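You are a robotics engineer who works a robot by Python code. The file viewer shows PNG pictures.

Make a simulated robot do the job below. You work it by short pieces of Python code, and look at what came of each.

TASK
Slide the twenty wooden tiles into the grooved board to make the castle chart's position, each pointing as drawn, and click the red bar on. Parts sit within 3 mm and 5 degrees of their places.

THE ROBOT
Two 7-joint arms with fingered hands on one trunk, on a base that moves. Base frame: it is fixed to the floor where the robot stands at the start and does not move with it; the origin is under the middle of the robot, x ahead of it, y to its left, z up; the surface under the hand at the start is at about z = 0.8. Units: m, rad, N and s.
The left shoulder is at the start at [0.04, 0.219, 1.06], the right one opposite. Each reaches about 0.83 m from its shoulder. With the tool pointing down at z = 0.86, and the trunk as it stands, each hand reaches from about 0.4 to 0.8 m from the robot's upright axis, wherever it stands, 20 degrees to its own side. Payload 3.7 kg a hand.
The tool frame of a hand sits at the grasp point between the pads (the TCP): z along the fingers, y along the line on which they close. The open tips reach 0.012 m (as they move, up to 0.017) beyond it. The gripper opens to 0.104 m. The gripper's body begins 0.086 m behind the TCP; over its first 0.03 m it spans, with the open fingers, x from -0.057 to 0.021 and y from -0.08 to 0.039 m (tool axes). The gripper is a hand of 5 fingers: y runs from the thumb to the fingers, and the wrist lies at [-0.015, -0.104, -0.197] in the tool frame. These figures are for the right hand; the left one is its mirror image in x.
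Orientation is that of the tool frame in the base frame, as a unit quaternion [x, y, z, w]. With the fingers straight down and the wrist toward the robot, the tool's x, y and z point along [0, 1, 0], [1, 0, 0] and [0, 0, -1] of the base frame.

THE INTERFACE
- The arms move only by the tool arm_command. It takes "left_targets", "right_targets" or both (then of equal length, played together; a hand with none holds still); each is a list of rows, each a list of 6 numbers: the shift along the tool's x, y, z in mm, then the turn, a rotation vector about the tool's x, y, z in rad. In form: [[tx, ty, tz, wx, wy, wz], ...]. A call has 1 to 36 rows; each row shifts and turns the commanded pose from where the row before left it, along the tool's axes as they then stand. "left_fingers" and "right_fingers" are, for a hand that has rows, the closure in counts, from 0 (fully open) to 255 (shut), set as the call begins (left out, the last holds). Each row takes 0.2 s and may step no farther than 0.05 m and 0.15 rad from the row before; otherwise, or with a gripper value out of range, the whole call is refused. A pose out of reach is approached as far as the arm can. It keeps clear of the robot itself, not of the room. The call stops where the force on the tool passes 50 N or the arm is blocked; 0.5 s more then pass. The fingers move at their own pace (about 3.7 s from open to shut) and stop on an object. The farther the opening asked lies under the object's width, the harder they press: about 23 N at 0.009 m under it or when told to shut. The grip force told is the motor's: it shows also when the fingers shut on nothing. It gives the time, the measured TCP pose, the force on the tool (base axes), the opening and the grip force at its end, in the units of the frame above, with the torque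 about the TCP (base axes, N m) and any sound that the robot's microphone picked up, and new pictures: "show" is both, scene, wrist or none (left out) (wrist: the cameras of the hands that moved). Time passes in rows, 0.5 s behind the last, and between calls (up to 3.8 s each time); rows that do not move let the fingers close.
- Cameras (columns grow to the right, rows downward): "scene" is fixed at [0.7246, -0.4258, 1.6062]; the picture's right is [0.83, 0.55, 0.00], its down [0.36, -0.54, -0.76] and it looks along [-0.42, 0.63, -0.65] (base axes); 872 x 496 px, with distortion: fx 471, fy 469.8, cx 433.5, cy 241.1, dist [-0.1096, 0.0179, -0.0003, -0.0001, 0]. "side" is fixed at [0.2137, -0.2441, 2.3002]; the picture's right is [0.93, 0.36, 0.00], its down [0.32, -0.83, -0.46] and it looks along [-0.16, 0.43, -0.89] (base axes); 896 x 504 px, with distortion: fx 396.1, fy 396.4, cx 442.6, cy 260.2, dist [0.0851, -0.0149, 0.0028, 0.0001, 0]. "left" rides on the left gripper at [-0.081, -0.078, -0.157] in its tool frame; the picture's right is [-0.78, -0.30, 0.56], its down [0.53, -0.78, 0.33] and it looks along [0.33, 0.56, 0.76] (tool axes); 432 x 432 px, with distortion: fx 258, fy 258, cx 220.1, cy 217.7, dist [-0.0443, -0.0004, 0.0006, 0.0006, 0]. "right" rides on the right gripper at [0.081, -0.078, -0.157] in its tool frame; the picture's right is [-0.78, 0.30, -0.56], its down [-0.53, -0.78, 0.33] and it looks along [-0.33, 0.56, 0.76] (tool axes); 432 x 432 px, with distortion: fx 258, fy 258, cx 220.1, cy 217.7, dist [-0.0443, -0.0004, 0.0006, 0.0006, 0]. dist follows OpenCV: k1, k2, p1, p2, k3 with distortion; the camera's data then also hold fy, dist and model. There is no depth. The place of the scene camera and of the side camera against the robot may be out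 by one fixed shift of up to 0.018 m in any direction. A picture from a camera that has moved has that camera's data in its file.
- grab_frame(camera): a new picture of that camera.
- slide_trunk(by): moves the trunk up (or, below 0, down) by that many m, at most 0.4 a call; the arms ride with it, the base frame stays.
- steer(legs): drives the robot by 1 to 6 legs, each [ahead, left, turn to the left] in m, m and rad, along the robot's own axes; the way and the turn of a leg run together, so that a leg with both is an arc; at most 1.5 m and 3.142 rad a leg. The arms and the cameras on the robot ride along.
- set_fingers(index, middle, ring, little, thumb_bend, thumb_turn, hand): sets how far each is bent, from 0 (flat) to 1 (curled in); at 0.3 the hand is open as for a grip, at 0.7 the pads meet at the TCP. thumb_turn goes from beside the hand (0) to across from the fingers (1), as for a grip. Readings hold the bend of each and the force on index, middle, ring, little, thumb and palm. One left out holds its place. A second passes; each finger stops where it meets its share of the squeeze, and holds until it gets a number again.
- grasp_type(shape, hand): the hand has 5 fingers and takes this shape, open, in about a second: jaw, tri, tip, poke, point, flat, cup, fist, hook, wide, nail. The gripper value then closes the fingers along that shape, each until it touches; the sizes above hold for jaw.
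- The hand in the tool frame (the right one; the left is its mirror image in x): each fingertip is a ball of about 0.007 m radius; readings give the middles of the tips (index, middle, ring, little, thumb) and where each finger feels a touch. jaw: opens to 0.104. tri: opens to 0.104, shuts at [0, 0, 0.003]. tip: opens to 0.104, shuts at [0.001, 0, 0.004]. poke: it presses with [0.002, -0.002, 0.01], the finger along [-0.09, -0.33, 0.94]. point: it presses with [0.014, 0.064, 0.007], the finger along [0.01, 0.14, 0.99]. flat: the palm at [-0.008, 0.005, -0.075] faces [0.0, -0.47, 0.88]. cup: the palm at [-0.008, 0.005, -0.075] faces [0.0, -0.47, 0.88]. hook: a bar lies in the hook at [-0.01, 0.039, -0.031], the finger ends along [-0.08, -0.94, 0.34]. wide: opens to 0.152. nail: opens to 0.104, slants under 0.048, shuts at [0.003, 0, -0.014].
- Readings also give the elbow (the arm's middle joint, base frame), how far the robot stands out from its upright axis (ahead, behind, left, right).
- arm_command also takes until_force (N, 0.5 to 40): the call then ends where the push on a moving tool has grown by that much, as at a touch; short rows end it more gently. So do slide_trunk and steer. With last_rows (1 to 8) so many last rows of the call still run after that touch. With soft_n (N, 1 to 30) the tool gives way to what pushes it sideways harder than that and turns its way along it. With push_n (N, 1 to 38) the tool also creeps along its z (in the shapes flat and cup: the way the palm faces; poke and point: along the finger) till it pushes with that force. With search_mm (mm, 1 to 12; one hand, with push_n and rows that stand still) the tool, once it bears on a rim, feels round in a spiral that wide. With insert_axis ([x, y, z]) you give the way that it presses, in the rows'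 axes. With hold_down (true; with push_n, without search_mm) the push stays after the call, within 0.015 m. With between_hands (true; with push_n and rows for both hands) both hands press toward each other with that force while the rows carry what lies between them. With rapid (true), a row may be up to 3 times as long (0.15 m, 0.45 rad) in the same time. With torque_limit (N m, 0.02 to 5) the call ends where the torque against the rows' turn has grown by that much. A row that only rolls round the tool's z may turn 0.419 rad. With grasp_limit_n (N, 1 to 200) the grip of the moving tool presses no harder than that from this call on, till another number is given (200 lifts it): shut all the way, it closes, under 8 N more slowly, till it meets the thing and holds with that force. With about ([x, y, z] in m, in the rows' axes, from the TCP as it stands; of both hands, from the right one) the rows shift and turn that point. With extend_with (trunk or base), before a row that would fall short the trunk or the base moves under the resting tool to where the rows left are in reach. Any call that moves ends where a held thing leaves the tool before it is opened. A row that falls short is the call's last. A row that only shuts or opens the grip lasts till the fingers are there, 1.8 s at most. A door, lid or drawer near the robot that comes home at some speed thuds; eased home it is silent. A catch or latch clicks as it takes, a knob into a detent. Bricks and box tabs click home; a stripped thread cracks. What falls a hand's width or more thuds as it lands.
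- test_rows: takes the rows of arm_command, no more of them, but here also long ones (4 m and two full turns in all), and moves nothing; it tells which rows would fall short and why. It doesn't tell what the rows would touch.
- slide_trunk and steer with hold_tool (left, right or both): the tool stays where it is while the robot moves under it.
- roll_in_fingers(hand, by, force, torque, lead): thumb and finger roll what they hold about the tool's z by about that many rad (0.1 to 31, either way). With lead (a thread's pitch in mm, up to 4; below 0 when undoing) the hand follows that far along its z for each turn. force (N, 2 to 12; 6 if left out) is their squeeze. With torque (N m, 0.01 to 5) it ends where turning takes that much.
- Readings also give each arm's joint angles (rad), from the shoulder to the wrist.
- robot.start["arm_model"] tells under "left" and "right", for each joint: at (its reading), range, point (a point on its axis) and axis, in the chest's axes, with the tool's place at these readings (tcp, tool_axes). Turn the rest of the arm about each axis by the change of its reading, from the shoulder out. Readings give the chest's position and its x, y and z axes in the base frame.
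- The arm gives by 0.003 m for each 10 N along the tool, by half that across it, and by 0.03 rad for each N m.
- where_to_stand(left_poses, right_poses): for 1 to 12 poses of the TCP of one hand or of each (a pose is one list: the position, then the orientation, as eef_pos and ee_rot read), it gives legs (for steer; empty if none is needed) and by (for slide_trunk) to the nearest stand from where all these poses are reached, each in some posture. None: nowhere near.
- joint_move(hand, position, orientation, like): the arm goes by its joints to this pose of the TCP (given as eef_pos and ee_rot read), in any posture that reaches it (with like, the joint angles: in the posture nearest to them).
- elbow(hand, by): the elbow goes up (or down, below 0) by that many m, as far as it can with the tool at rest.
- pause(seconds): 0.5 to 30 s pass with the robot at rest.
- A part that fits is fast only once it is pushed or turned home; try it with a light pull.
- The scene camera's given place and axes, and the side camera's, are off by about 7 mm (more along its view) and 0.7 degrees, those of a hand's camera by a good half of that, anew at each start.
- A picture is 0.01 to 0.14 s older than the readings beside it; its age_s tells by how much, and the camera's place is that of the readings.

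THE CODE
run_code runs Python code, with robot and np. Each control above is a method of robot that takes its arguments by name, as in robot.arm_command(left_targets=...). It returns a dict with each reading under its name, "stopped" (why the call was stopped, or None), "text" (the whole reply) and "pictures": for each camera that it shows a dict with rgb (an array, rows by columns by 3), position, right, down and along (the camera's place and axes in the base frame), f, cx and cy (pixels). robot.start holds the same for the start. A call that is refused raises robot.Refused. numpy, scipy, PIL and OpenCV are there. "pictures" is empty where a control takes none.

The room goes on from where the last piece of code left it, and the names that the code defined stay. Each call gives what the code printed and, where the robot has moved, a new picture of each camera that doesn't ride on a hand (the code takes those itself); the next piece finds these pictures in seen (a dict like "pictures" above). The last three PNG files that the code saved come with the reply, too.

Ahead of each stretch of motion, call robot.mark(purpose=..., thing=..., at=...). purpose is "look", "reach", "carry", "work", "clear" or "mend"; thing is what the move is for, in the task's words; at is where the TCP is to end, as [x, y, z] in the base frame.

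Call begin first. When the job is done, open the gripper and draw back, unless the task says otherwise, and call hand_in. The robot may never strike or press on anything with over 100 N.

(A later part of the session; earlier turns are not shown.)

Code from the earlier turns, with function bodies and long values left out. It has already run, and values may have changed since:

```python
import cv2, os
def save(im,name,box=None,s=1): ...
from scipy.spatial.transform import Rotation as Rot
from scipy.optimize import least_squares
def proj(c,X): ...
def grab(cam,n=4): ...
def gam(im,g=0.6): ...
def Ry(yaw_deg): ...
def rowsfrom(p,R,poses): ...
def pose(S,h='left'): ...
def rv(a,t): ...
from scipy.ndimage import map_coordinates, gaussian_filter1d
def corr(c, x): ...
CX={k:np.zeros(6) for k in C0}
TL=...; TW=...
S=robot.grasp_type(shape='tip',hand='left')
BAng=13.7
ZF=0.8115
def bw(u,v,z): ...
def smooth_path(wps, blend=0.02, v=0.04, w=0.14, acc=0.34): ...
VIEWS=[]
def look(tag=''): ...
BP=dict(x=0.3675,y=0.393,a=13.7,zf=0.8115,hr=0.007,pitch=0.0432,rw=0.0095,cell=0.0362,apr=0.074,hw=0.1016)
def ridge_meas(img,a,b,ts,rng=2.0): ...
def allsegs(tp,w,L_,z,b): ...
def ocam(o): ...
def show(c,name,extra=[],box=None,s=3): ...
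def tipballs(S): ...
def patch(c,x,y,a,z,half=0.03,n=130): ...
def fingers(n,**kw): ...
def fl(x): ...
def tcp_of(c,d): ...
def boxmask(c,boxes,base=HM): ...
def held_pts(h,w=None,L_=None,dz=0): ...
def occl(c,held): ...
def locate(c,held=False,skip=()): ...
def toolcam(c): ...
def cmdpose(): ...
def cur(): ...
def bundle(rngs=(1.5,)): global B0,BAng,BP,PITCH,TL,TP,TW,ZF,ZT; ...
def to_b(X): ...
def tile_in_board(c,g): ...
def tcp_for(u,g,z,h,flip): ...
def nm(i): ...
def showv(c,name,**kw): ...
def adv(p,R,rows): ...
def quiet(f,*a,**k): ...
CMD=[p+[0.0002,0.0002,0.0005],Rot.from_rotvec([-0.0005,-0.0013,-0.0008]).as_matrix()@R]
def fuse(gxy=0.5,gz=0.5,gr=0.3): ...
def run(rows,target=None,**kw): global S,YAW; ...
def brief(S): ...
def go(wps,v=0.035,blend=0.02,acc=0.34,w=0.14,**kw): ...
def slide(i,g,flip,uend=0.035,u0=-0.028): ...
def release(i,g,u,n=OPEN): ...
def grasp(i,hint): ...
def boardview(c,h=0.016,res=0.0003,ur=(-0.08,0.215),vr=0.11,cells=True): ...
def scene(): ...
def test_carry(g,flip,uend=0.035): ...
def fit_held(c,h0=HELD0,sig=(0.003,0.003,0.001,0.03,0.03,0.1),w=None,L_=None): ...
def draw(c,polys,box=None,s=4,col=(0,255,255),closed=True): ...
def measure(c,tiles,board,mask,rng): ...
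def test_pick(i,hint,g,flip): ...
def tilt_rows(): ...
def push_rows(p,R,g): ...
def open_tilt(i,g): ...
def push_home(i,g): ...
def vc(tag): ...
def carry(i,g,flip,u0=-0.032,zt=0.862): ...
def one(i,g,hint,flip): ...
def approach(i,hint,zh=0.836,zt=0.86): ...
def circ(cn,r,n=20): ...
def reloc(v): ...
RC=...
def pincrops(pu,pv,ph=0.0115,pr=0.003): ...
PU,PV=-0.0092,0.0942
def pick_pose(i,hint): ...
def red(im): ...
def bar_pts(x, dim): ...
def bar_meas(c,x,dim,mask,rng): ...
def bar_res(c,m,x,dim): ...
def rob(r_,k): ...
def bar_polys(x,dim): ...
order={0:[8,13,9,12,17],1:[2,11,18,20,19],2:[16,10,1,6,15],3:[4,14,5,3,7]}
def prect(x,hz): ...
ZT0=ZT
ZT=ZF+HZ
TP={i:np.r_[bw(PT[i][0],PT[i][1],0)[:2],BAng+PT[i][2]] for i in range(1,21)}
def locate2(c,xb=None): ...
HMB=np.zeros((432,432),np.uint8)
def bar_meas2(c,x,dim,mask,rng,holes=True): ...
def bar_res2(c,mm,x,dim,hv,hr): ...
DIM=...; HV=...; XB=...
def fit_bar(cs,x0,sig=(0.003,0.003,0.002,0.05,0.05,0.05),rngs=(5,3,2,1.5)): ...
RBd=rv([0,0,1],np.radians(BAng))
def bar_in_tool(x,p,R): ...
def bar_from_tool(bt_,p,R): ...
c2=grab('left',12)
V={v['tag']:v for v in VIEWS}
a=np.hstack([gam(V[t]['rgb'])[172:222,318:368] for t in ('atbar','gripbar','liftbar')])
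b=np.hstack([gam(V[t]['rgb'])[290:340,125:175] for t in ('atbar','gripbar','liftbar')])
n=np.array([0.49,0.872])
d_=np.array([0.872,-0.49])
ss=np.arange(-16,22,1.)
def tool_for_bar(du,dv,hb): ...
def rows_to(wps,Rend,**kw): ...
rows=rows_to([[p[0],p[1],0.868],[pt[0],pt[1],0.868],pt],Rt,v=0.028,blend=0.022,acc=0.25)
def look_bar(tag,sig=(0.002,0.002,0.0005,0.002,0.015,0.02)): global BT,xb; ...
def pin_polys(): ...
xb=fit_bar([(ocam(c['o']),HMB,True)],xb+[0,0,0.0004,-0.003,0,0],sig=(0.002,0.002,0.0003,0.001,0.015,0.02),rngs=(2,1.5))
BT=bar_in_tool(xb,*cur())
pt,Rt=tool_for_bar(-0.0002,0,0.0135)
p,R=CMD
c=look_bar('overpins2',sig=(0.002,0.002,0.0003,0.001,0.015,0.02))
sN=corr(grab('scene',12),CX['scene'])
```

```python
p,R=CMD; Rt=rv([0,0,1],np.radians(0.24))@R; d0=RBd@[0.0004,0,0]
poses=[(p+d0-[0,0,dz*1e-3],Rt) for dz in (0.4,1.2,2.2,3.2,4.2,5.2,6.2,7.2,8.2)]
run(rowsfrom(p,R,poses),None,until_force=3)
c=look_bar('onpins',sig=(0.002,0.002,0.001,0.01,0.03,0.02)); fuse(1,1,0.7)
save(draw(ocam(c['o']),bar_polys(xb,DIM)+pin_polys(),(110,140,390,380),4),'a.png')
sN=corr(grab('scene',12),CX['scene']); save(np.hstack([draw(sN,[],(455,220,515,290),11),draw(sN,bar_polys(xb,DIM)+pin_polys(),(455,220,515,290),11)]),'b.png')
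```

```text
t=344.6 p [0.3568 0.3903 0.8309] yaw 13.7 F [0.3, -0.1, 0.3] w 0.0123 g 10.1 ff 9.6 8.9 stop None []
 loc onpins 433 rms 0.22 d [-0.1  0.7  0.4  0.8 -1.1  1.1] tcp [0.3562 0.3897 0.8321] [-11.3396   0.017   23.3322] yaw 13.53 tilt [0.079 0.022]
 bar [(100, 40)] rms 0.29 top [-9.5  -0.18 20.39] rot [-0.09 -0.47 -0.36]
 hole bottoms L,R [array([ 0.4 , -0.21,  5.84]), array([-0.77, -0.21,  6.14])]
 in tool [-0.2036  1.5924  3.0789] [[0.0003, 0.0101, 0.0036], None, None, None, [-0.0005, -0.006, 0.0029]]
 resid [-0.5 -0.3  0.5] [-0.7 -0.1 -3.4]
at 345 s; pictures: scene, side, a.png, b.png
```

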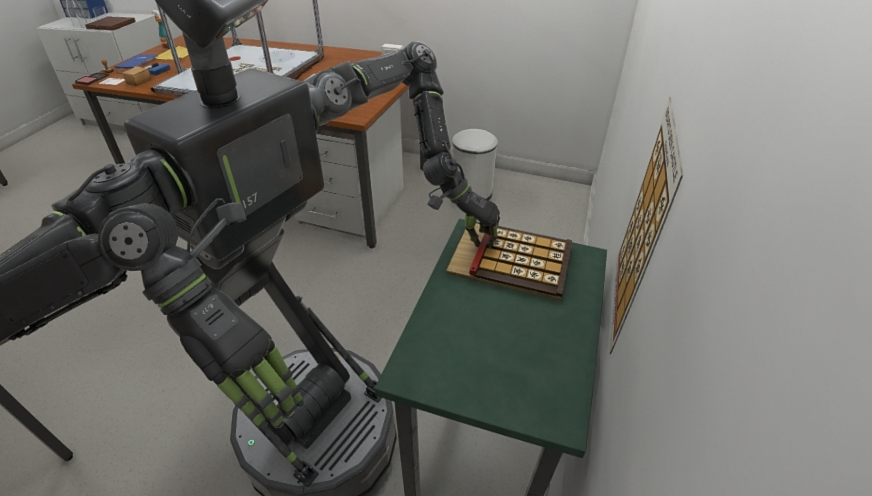

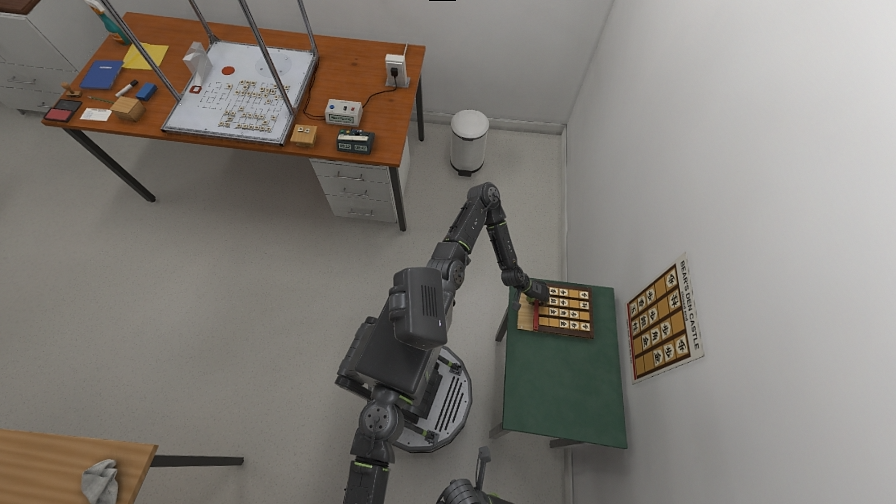

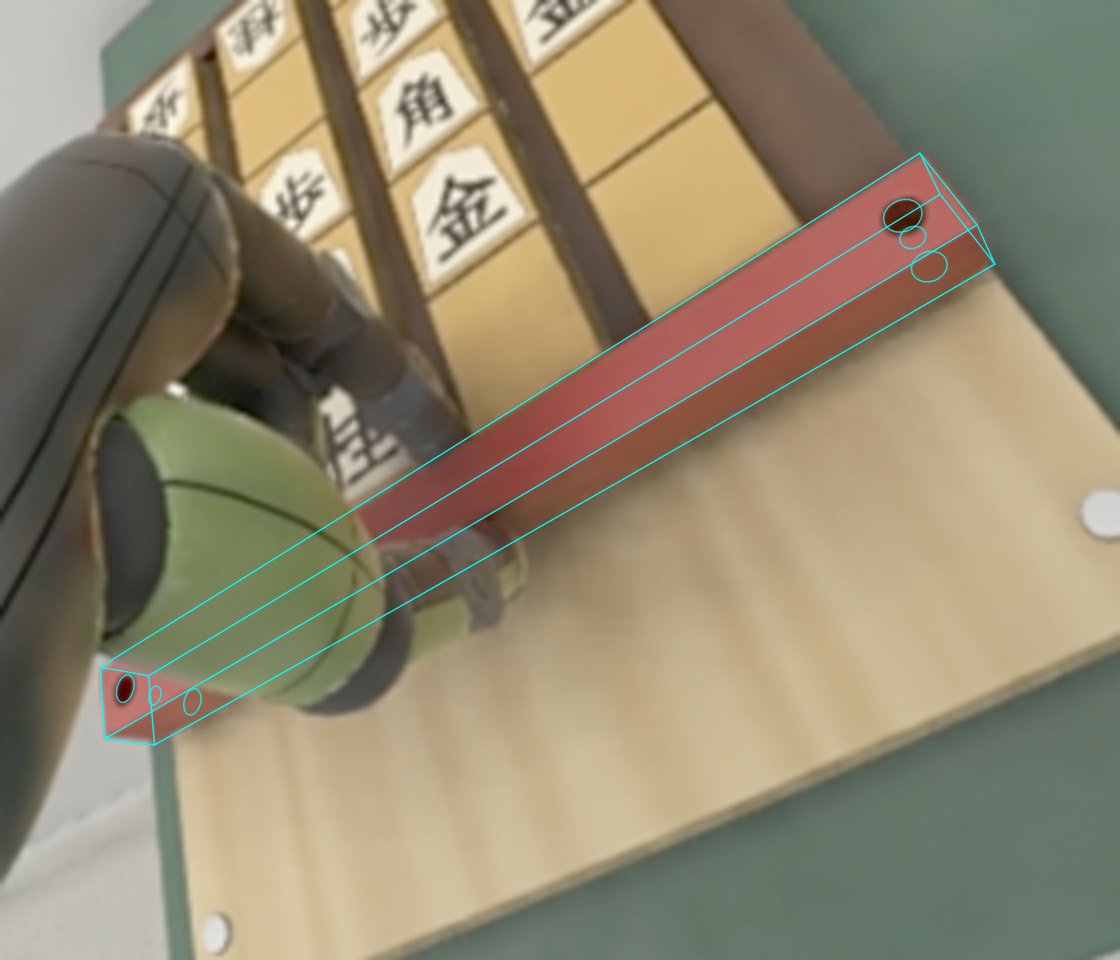

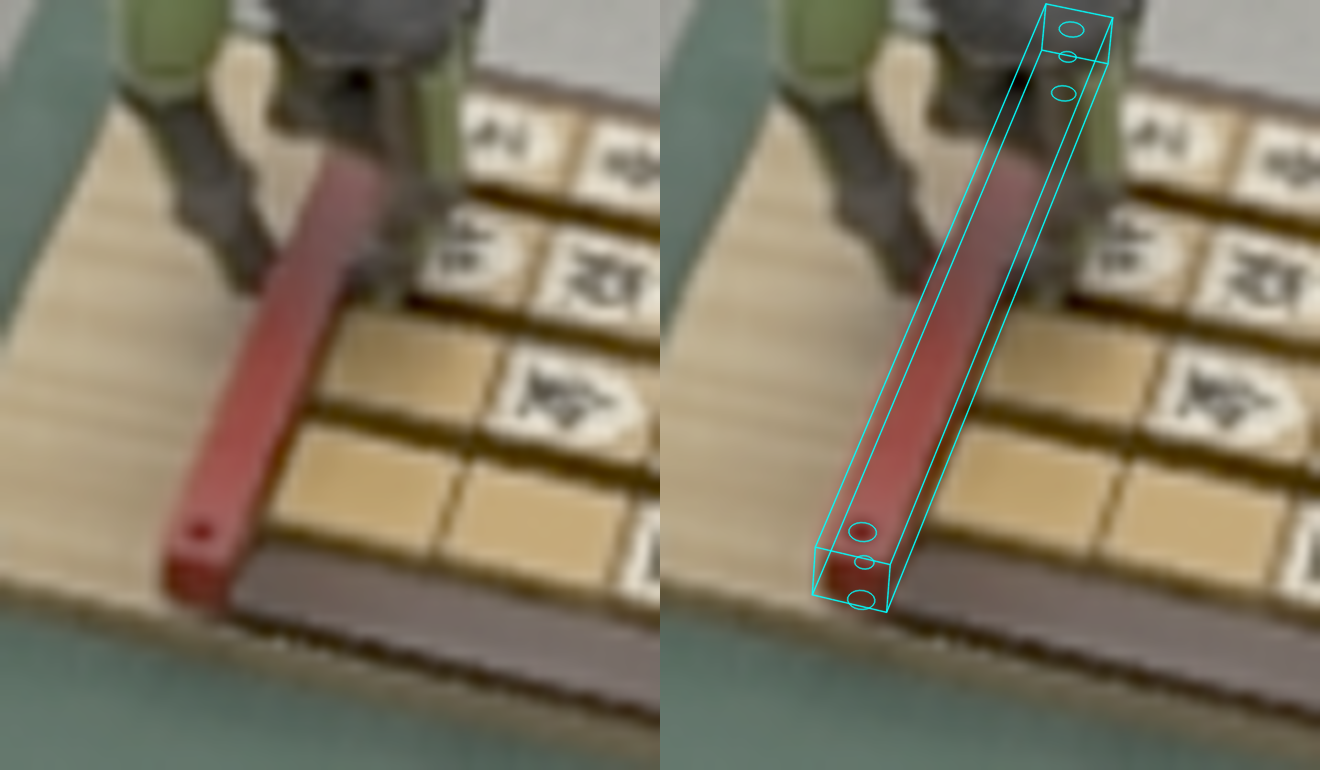

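```python
p,R=CMD
poses=[(p-[0,0,dz*1e-3],R) for dz in (1,2,3,4,5,6)]
run(rowsfrom(p,R,poses),None,until_force=3)
c=look_bar('onpins2',sig=(0.002,0.002,0.001,0.01,0.03,0.02)); fuse(1,1,0.7)
save(draw(ocam(c['o']),bar_polys(xb,DIM)+pin_polys(),(110,140,390,380),4),'a.png')
sN=corr(grab('scene',12),CX['scene']); save(np.hstack([draw(sN,[],(455,220,515,290),11),draw(sN,bar_polys(xb,DIM)+pin_polys(),(455,220,515,290),11)]),'b.png'); print(S['text'][-900:])
```

```text
t=345.8 p [0.356  0.3905 0.8313] yaw 13.8 F [-0.5, 0.4, 0.4] w 0.0124 g 9.9 ff 10.2 9.2 stop stopped in row 4 (left hand): the force on the tool changed by as much as was asked; the commanded pose now lies on the row's line, as far along as the tool got []
 loc onpins2 430 rms 0.22 d [ 0.3 -0.1 -1.  -0.5 -0.3 -0.2] tcp [0.3558 0.3895 0.831 ] [-11.7182  -0.0501  22.2382] yaw 13.54 tilt [0.079 0.023]
 bar [(100, 40)] rms 0.27 top [-10.08  -0.12  19.91] rot [-0.38 -0.62 -0.47]
 hole bottoms L,R [array([ 0.05, -0.22,  4.88]), array([-1.5 , -0.21,  6.12])]
 in tool [-0.0763  1.4391  2.4566] [[-0.0011, 0.0104, 0.0036], None, None, None, [-0.0001, -0.0065, 0.0028]]
 resid [-0.2 -1.  -0.3] [ 0.4 -0.  -0.7]
2, 0.01]
right_width: 0.1037
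right_grasp_force: 0.1
right_shape: jaw
right_bend: [0.3, 0.3, 0.3, 0.3, 0.3, 0.97]
right_finger forces: [0.0, 0.0, 0.0, 0.0, 0.0, 0.1]
right_fingertips: [[0.0055, 0.0582, 0.0035], [-0.0109, 0.0592, 0.0036], [-0.028, 0.0592, -0.0001], [-0.0422, 0.0567, -0.0195], [0.0004, -0.0594, 0.0025]]
right_joint angles: [1.696, 1.395, -1.307, 2.377, -1.81, 1.464, -2.159]
right_elbow: [0.1103, -0.525, 1.2226]
left joints allow a turn about the tool's z of: [0.524, -1.92]
trunk travel left (down, up): [-0.446, 0.025]
robot x, y, heading: [0.0, -0.0018, 0.001]
stands out: [0.457, 0.31, 0.602, 0.595]
chest position: [0.0003, 0.0001, 1.2086]
chest axes: [[1.0, 0.0, -0.0006], [0.0, 1.0, -0.0004], [0.0006, 0.0004, 1.0]]
stopped in row 4 (left hand): the force on the tool changed by as much as was asked; the commanded pose now lies on the row's line, as far along as the tool got
at 346 s; pictures: scene, side, a.png, b.png
```

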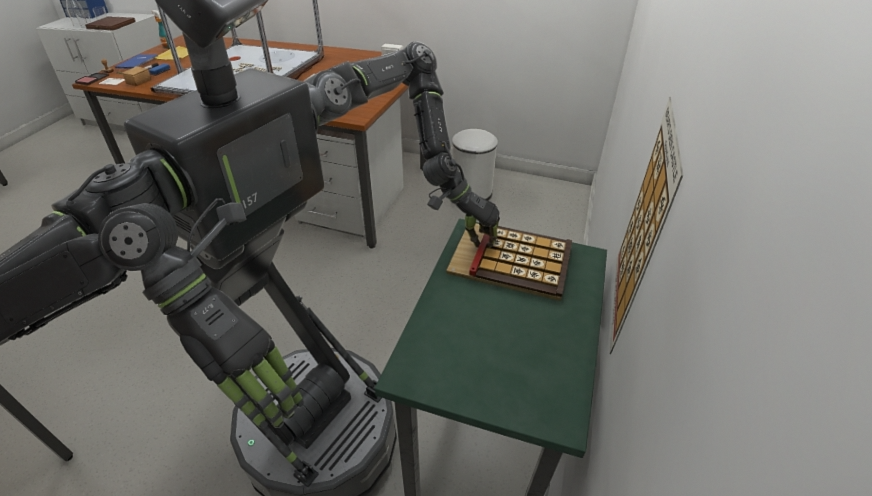

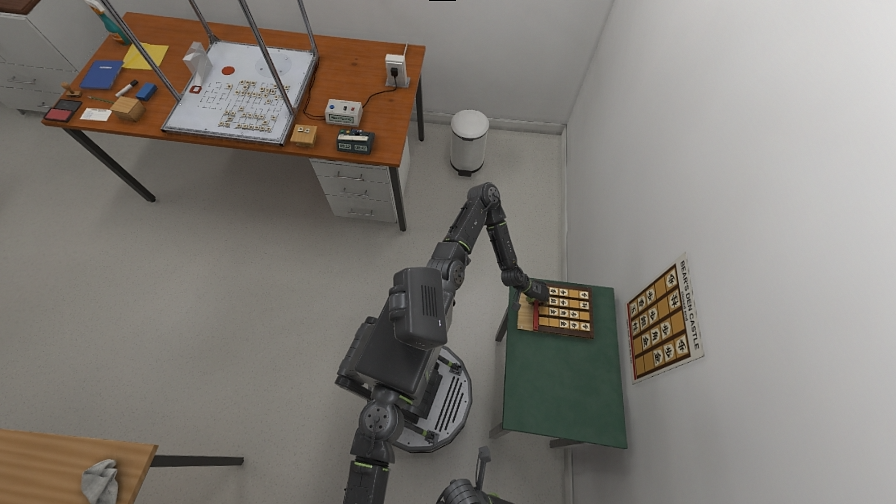

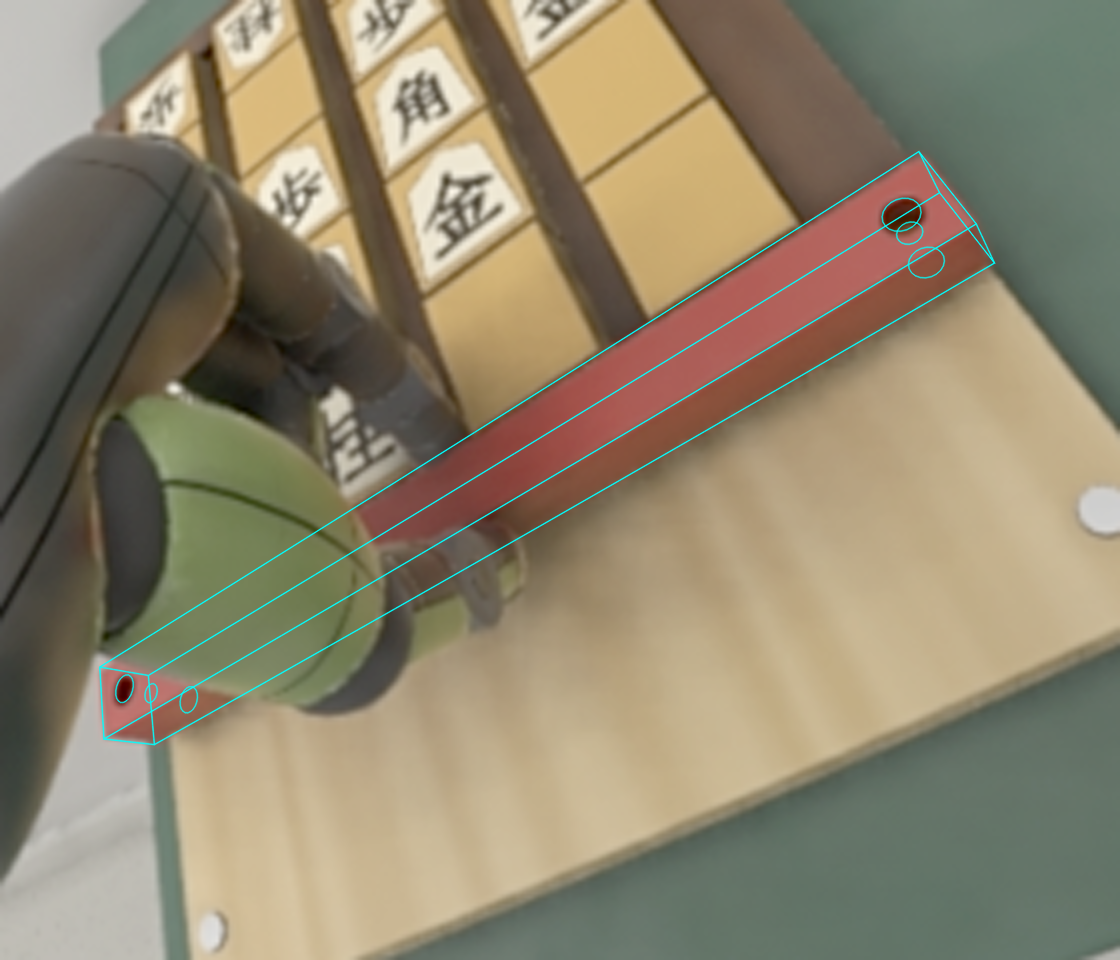

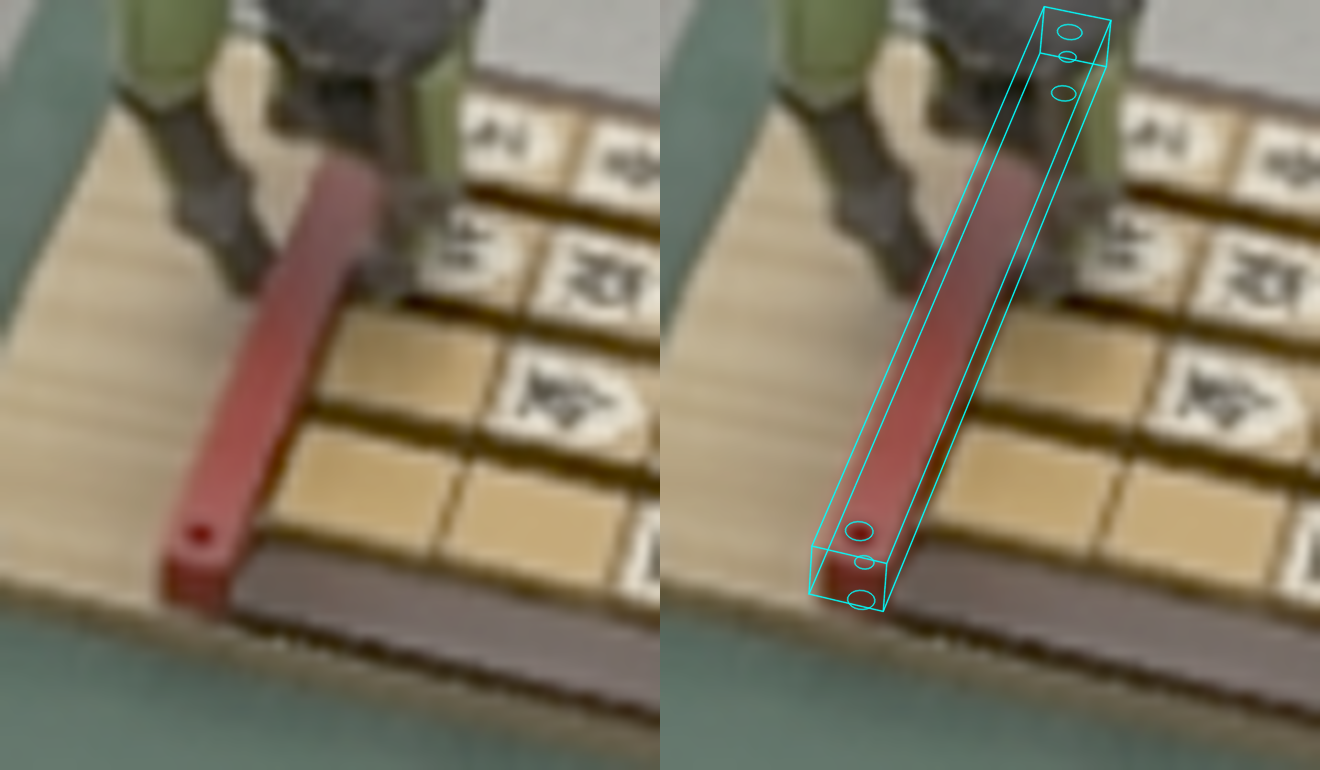

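```python
p,R=CMD; Rt=Ry(BAng); e=Rot.from_matrix(Rt@R.T).as_rotvec(); pe=bw(PU+0.0015,0.002,ZF+0.042)
poses=[(p+[0,0,0.0004],R),(p+[0,0,0.0012],R),(p+[0,0,0.004],R),(p+[0,0,0.010],Rot.from_rotvec(e*0.3).as_matrix()@R),(np.r_[(p[:2]+pe[:2])/2,p[2]+0.0165],Rot.from_rotvec(e*0.7).as_matrix()@R),(pe,Rt)]
robot.mark(purpose='clear',thing='red bar',at=fl(pe))
run(rowsfrom(p,R,poses),None,left_fingers=196)
def look_fixed(tag,x0,sig=(0.0003,0.0003,0.003,0.02,0.02,0.003),mask=None):
    c=look(tag); c['rgb']=grab('left',8)['rgb']; locate2(c,x0); x=fit_bar([(ocam(c['o']),HMB if mask is None else mask,True)],x0,sig=sig,rngs=(5,3,2,1.5)); return c,x
c,xb=look_fixed('relbar',np.r_[bw(PU,0,ZF+0.018),0,0,0]); fuse(0.7,0.8)
def showbar(c,xb):
    save(draw(ocam(c['o']),bar_polys(xb,DIM)+pin_polys(),(110,140,400,400),4),'a.png')
    sN=corr(grab('scene',12),CX['scene']); save(np.hstack([draw(sN,[],(455,210,515,290),11),draw(sN,bar_polys(xb,DIM)+pin_polys(),(455,210,515,290),11)]),'b.png')
showbar(c,xb)
```

```text
t=348.1 p [0.3611 0.3939 0.851 ] yaw 14.0 F [-0.8, -0.6, 0.2] w 0.0229 g 0.0 ff 0.0 0.1 stop None []
 loc relbar 440 rms 0.21 d [ 0.9  1.6 -0.4  0.7 -2.   1.2] tcp [0.3613 0.3917 0.8508] [-5.9027  0.8048 42.0226] yaw 13.93 tilt [ 0.002 -0.001]
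 bar [(98, 34)] rms 0.26 top [-8.93  0.07 17.83] rot [-0.77  0.12 -0.16]
 hole bottoms L,R [array([ 0.5 , -0.13,  2.16]), array([-0.01, -0.11,  4.69])]
 resid [ 2.  -0.7  0. ] [-1.4 -1.7  2.7]
at 348 s; pictures: scene, side, a.png, b.png
```

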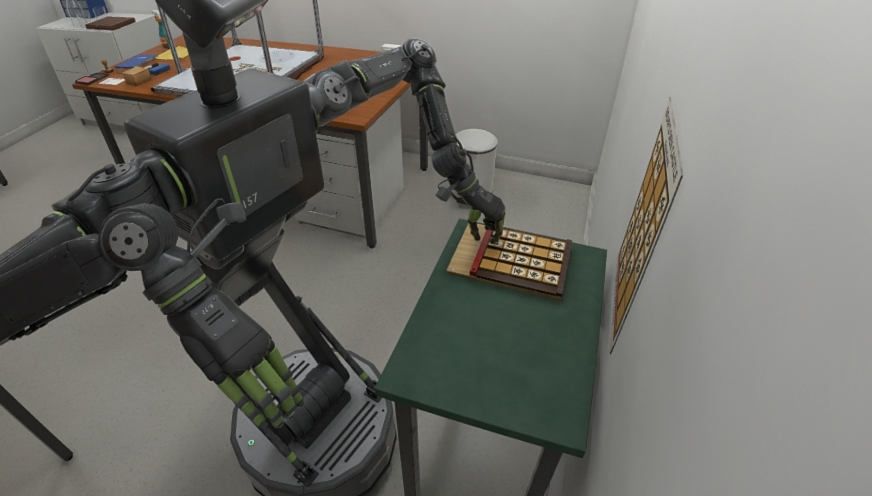

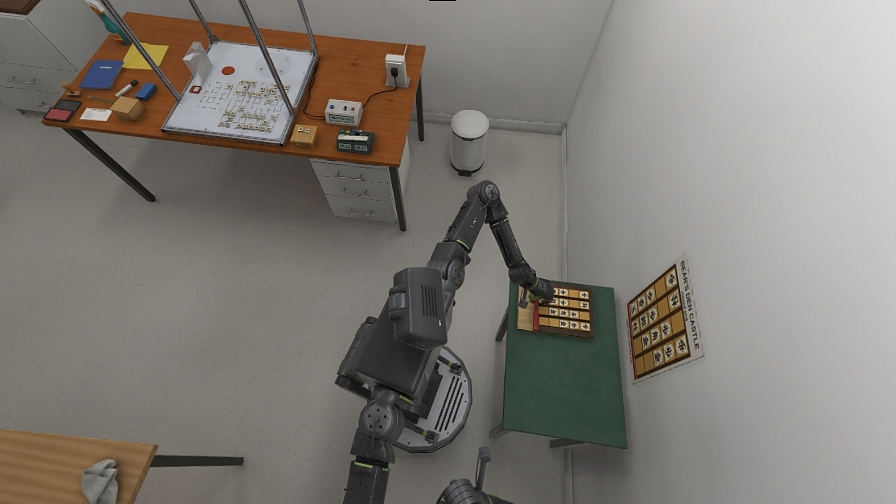

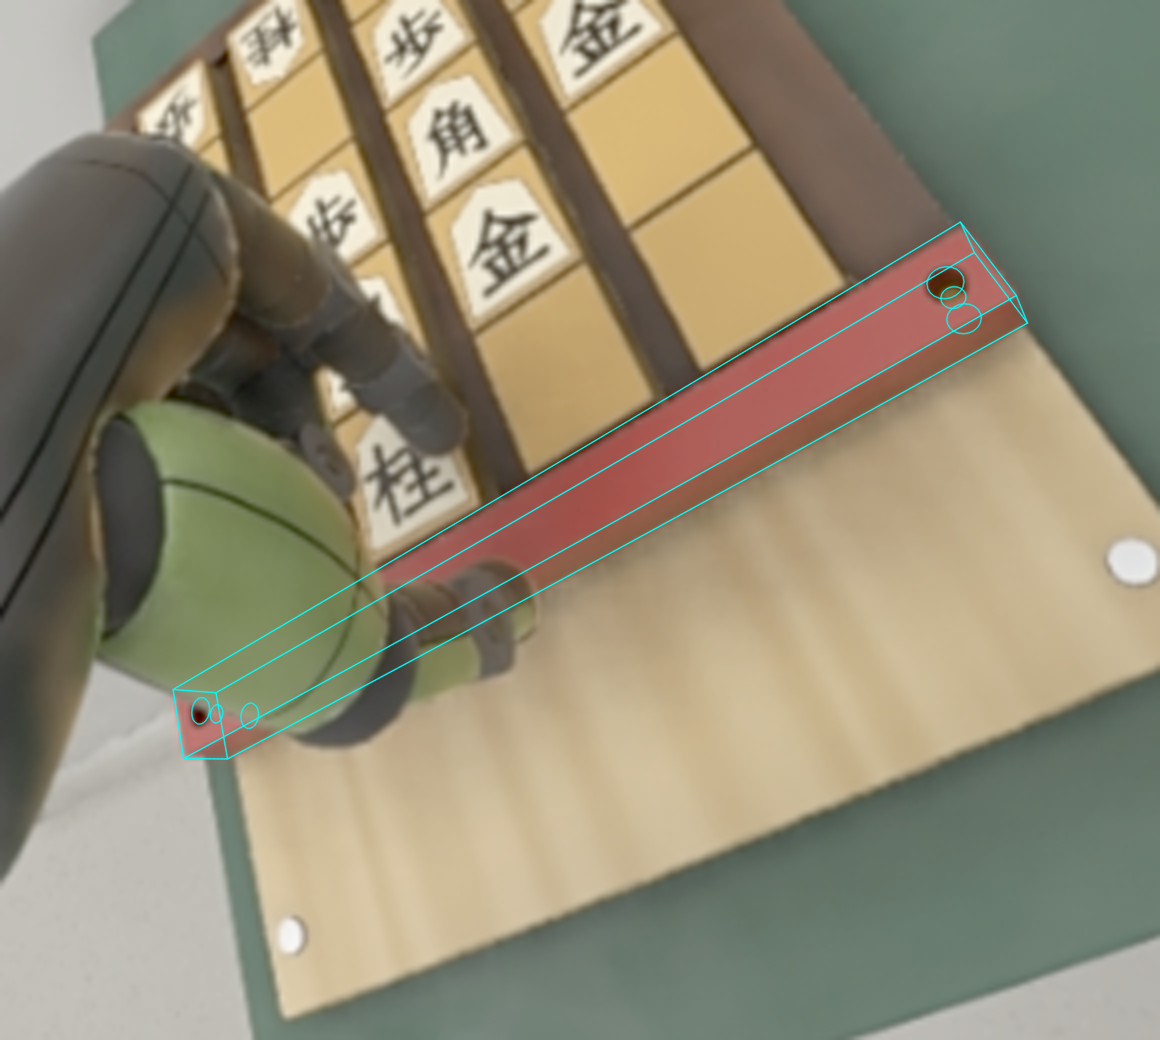

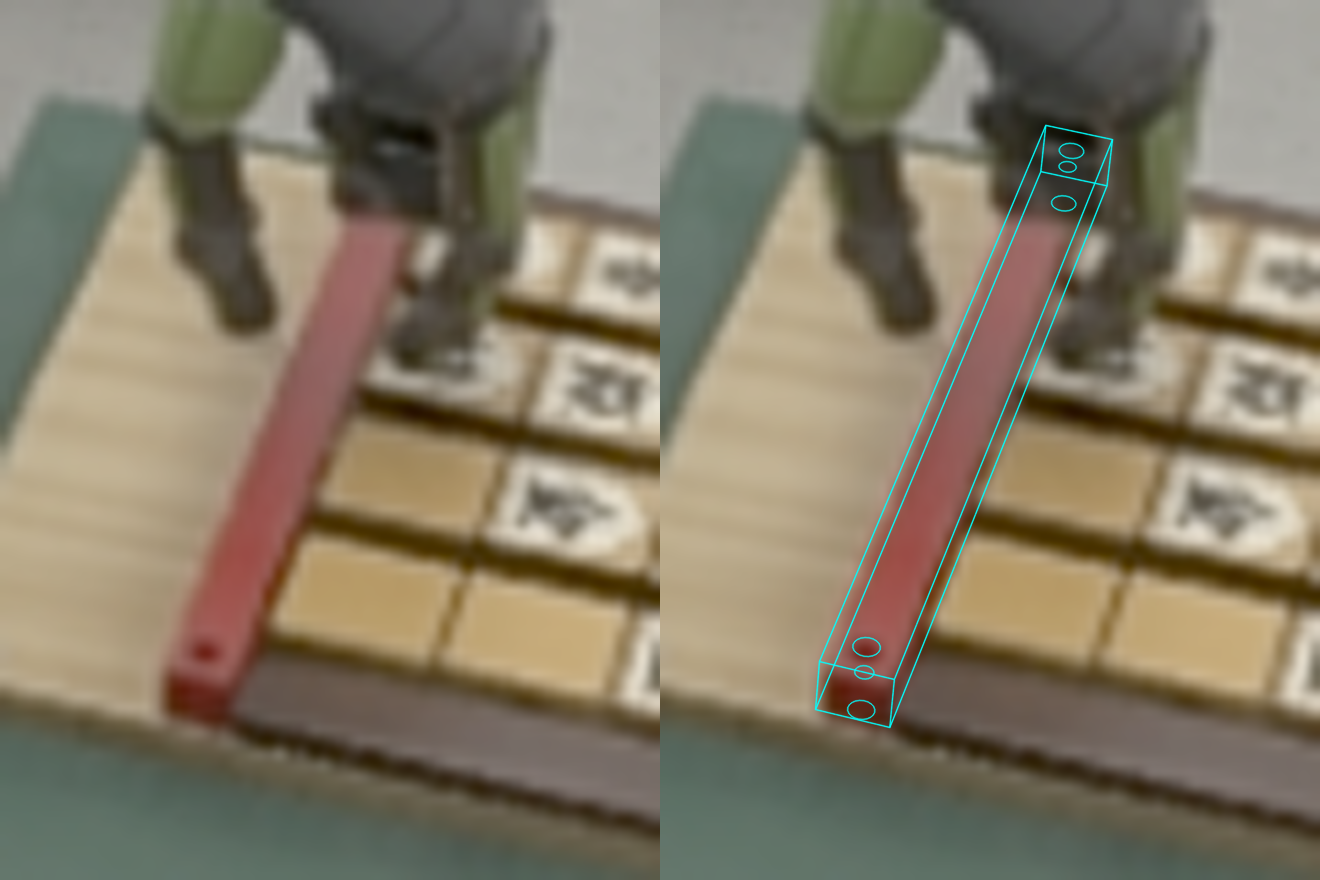

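```python
robot.mark(purpose='work',thing='red bar',at=fl(bw(PU+0.001,0.002,ZF+0.027)))
S=robot.grasp_type(shape='poke',hand='left'); brief(S); print(S['left_fingertips'])
tip=np.array(S['left_fingertips'][0]); p,R=CMD; Rt=Ry(BAng)
q=bw(PU-0.0003,0,0)-Rt@[tip[0],tip[1],0]; print(to_b(q)[:2],to_b(p))
zs=[0.039,0.0355,0.0325]+list(np.arange(0.0305,0.013,-0.002))
run(rowsfrom(p,R,[(np.r_[q[:2],ZF+z_],Rt) for z_ in zs]),None,until_force=25); print(S['text'])
c,xb=look_fixed('pressed',np.r_[bw(PU,0,ZF+0.016),0,0,0]); fuse(1,1); showbar(c,xb)
```

```text
t=349.7 p [0.3609 0.3938 0.851 ] yaw 14.0 F [-1.0, -1.0, -0.7] w 0.0 g 0.0 ff 0.0 0.1 stop None []
[[-0.0011, 0.0068, 0.0042], [0.0091, -0.0031, -0.0407], [0.025, -0.006, -0.0498], [0.0396, -0.0089, -0.0556], [-0.011, 0.0009, -0.0393]]
[-0.0163  0.0011] [-0.0064  0.0012  0.042 ]
t=352.9 p [0.3558 0.3915 0.8388] yaw 14.1 F [-2.2, 1.2, 6.1] w 0.0 g 0.0 ff 5.8 0.1 stop stopped in row 12 (left hand): the force on the tool changed by as much as was asked; the commanded pose now lies on the row's line, as far along as the tool got [('heard', 'snap')]
time_s: 352.9
left_eef_pos: [0.3558, 0.3915, 0.8388]
left_ee_rot: [0.615, 0.789, 0.007, 0.008]
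left_contact_force: [-2.2, 1.2, 6.1]
left_wrist_torque: [-0.02, 0.03, -0.01]
left_width: 0.0
left_grasp_force: 0.0
left_shape: poke
left_bend: [0.71, 0.93, 0.95, 0.96, 1.0, 1.0]
left_finger forces: [5.8, 0.0, 0.1, 0.0, 0.1, 0.0]
left_fingertips: [[-0.0014, 0.0012, 0.0029], [0.0087, -0.0036, -0.0472], [0.0251, -0.0069, -0.0549], [0.0376, -0.0094, -0.0615], [-0.0064, -0.0031, -0.0414]]
left_touch: [[-0.005, 0.0031, 0.0102], -, -, -, -]
left_joint angles: [0.543, 1.567, -1.246, 2.192, 0.297, -0.798, 1.525]
left_elbow: [0.0581, 0.5382, 1.1952]
right_eef_pos: [0.3804, -0.2821, 1.1029]
right_ee_rot: [0.707, 0.707, -0.002, 0.0]
right_contact_force: [-0.2, -0.3, 0.0]
right_wrist_torque: [-0.02, 0.0, -0.01]
right_width: 0.1037
right_grasp_force: 0.0
right_shape: jaw
right_bend: [0.3, 0.3, 0.3, 0.3, 0.3, 0.97]
right_finger forces: [0.0, 0.0, 0.1, 0.1, 0.0, 0.0]
right_fingertips: [[0.0055, 0.0582, 0.0035], [-0.0109, 0.0592, 0.0036], [-0.028, 0.0592, -0.0001], [-0.0422, 0.0567, -0.0195], [0.0004, -0.0594, 0.0025]]
right_joint angles: [1.696, 1.395, -1.307, 2.377, -1.81, 1.464, -2.159]
right_elbow: [0.1103, -0.525, 1.2226]
left joints allow a turn about the tool's z of: [0.349, -1.92]
trunk travel left (down, up): [-0.446, 0.025]
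robot x, y, heading: [0.0, -0.0018, 0.001]
stands out: [0.457, 0.311, 0.602, 0.595]
chest position: [-0.0004, 0.0001, 1.2087]
chest axes: [[1.0, 0.0, -0.0003], [0.0, 1.0, -0.0002], [0.0003, 0.0002, 1.0]]
heard: snap
stopped in row 12 (left hand): the force on the tool changed by as much as was asked; the commanded pose now lies on the row's line, as far along as the tool got
 loc pressed 433 rms 0.21 d [ 0.3  0.3  0.2  1.4 -1.9  0.5] tcp [0.3561 0.391  0.8393] [-11.1398   1.2935  30.4942] yaw 13.96 tilt [0.024 0.   ]
 bar [(81, 20)] rms 0.25 top [-9.11  0.19 16.5 ] rot [-0.33  0.05 -0.08]
 hole bottoms L,R [array([0.21, 0.11, 1.55]), array([-0.05,  0.11,  2.64])]
 resid [ 0.3 -0.5  0.5] [  0.5 -23.6   3.1]
at 353 s; pictures: scene, side, a.png, b.png
```

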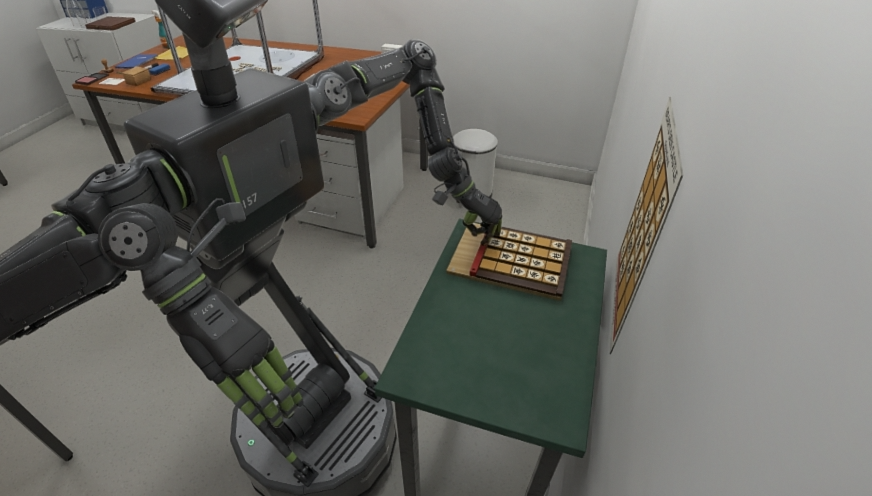

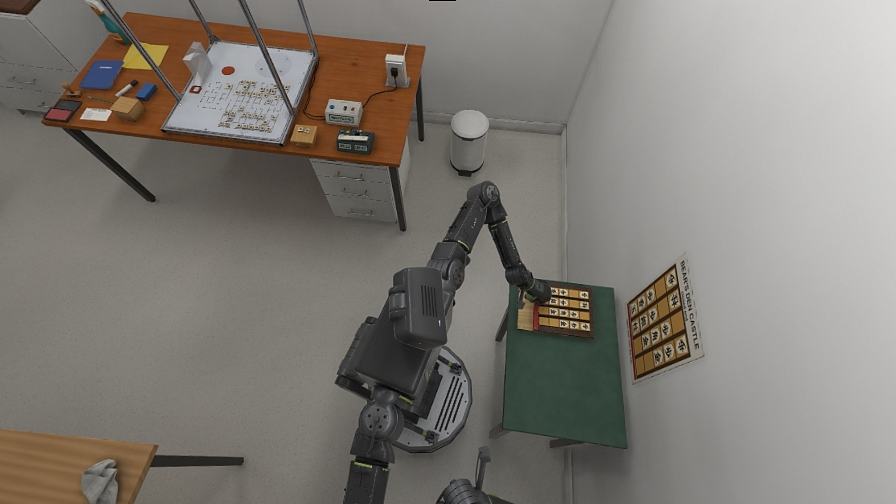

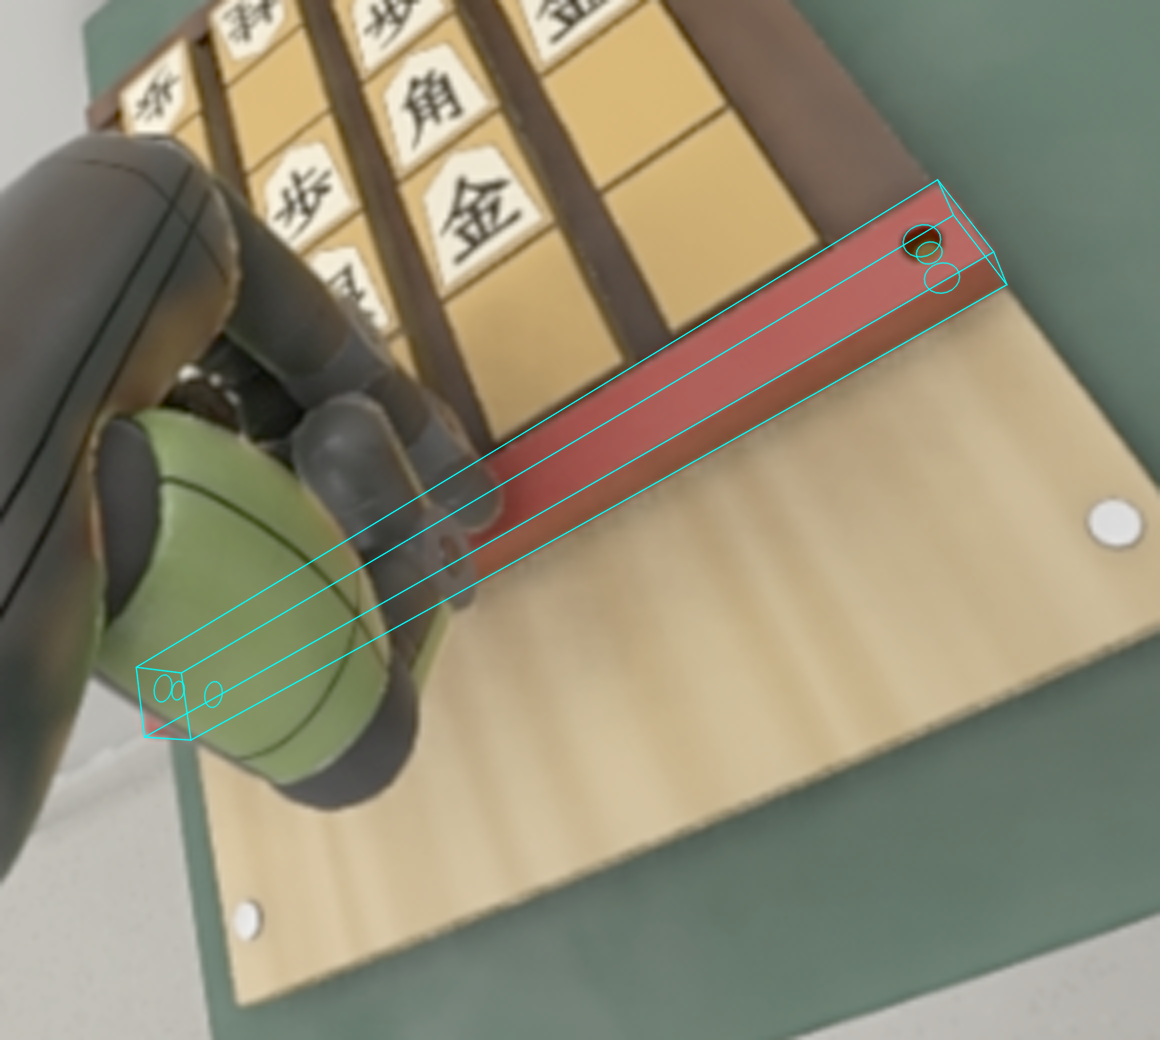

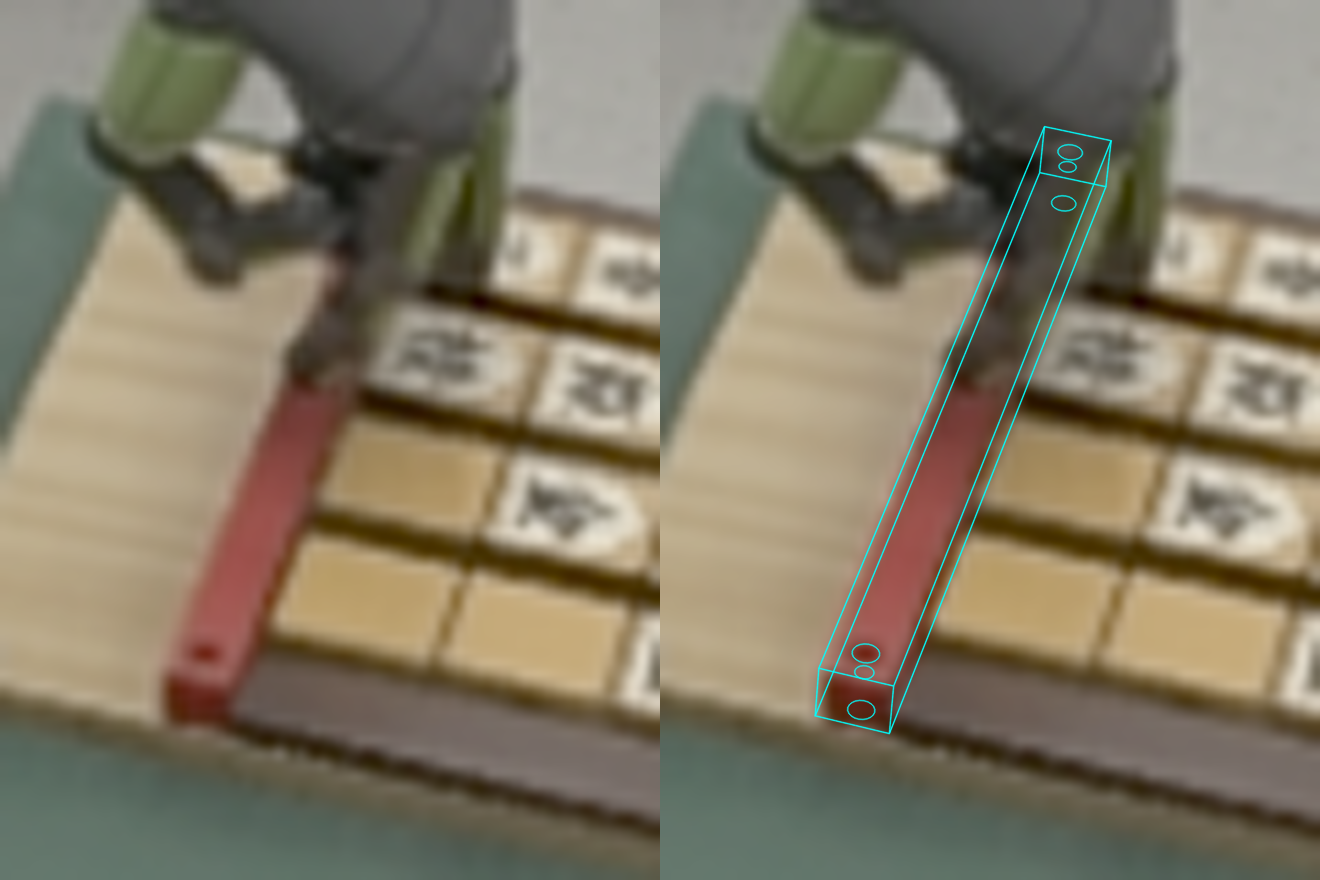

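```python
def blob(c,X,rad=2.2):
    uv=proj(c,X); img=c['rgb'].astype(float)@[0.3,0.59,0.11]
    up=cv2.resize(img,None,fx=1,fy=1)
    def f(y):
        g=np.mgrid[-2:2.01:0.5,-2:2.01:0.5].reshape(2,-1); g=g[:,np.hypot(*g)<=rad]; px=uv0[:,None]+g
        v=map_coordinates(img,[px[1],px[0]],order=3)
        return y[2]-y[3]*np.exp(-((px[0]-y[0])**2/y[4]**2+(px[1]-y[1])**2/y[5]**2)/2)-v
    uv0=uv.copy(); y=np.r_[uv,80,40,1,0.8]
    for _ in range(2): y=least_squares(f,y).x; uv0=y[:2].copy()
    return y[:2]
def scene_local(c,tiles):
    A,B=allsegs([TP[i] for i in range(1,21)],TW,TL,ZT,BP); d=np.zeros(2)
    for rng in (1.5,1.5):
        m=measure(corr(c,np.r_[0,0,0,d,0]),tiles,False,None,rng); i=m[:,0].astype(int); X=A[i]*(1-m[:,1:2])+B[i]*m[:,1:2]
        d=least_squares(lambda d:rob(((proj(corr(c,np.r_[0,0,0,d,0]),X)-m[:,2:4])*m[:,4:6]).sum(1),0.4),d,x_scale=1e-3).x
    print('local px shift',d*471); return corr(c,np.r_[0,0,0,d,0])
def hole_h(c,sg):
    uv=blob(c,bw(PU,sg*PV,ZF+0.016)); y=least_squares(lambda y:proj(c,bw(y[0],sg*PV,ZF+y[1]))-uv,[PU,0.016],x_scale=1e-3).x; return y*1e3
sN=corr(grab('scene',20),CX['scene']); print(hole_h(sN,-1)); sL=scene_local(sN,order[3]+order[2]); print(hole_h(sL,-1))
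_,Rb=bar_pts(XB,DIM)
for sg in(-1,1):
    X0=XB[:3]+Rb@[0,sg*HV,0]; uv=blob(RC['scene1'],X0); print('on table',least_squares(lambda y:proj(RC['scene1'],X0+Rb@[y[0],0,y[1]])-uv,[0,0],x_scale=1e-3).x*1e3,(XB[2]-ZT0)*1e3)
V={v['tag']:v for v in VIEWS}
ims=[]
for t in ('onpins2','relbar','pressed'):
    cc=ocam(V[t]['o']); uv=proj(cc,bw(PU,-PV,ZF+0.01)).astype(int); bx=(uv[0]-28,uv[1]-25,uv[0]+22,uv[1]+25)
    ims.append(np.vstack([draw(cc,[],bx,9),draw(cc,bar_polys(np.r_[bw(PU,0,ZF+0.0155),0,0,0],[0.0168,0.2042,0.0155]),bx,9)]))
save(np.hstack(ims),'a.png')
```

```text
[-9.3215 17.2217]
local px shift [-0.1971  0.2787]
[-8.6015 16.7903]
on table [-0.5169  0.7897] -0.5577517951472766
on table [-0.6458  0.336 ] -0.5577517951472766
at 353 s; pictures: a.png
```

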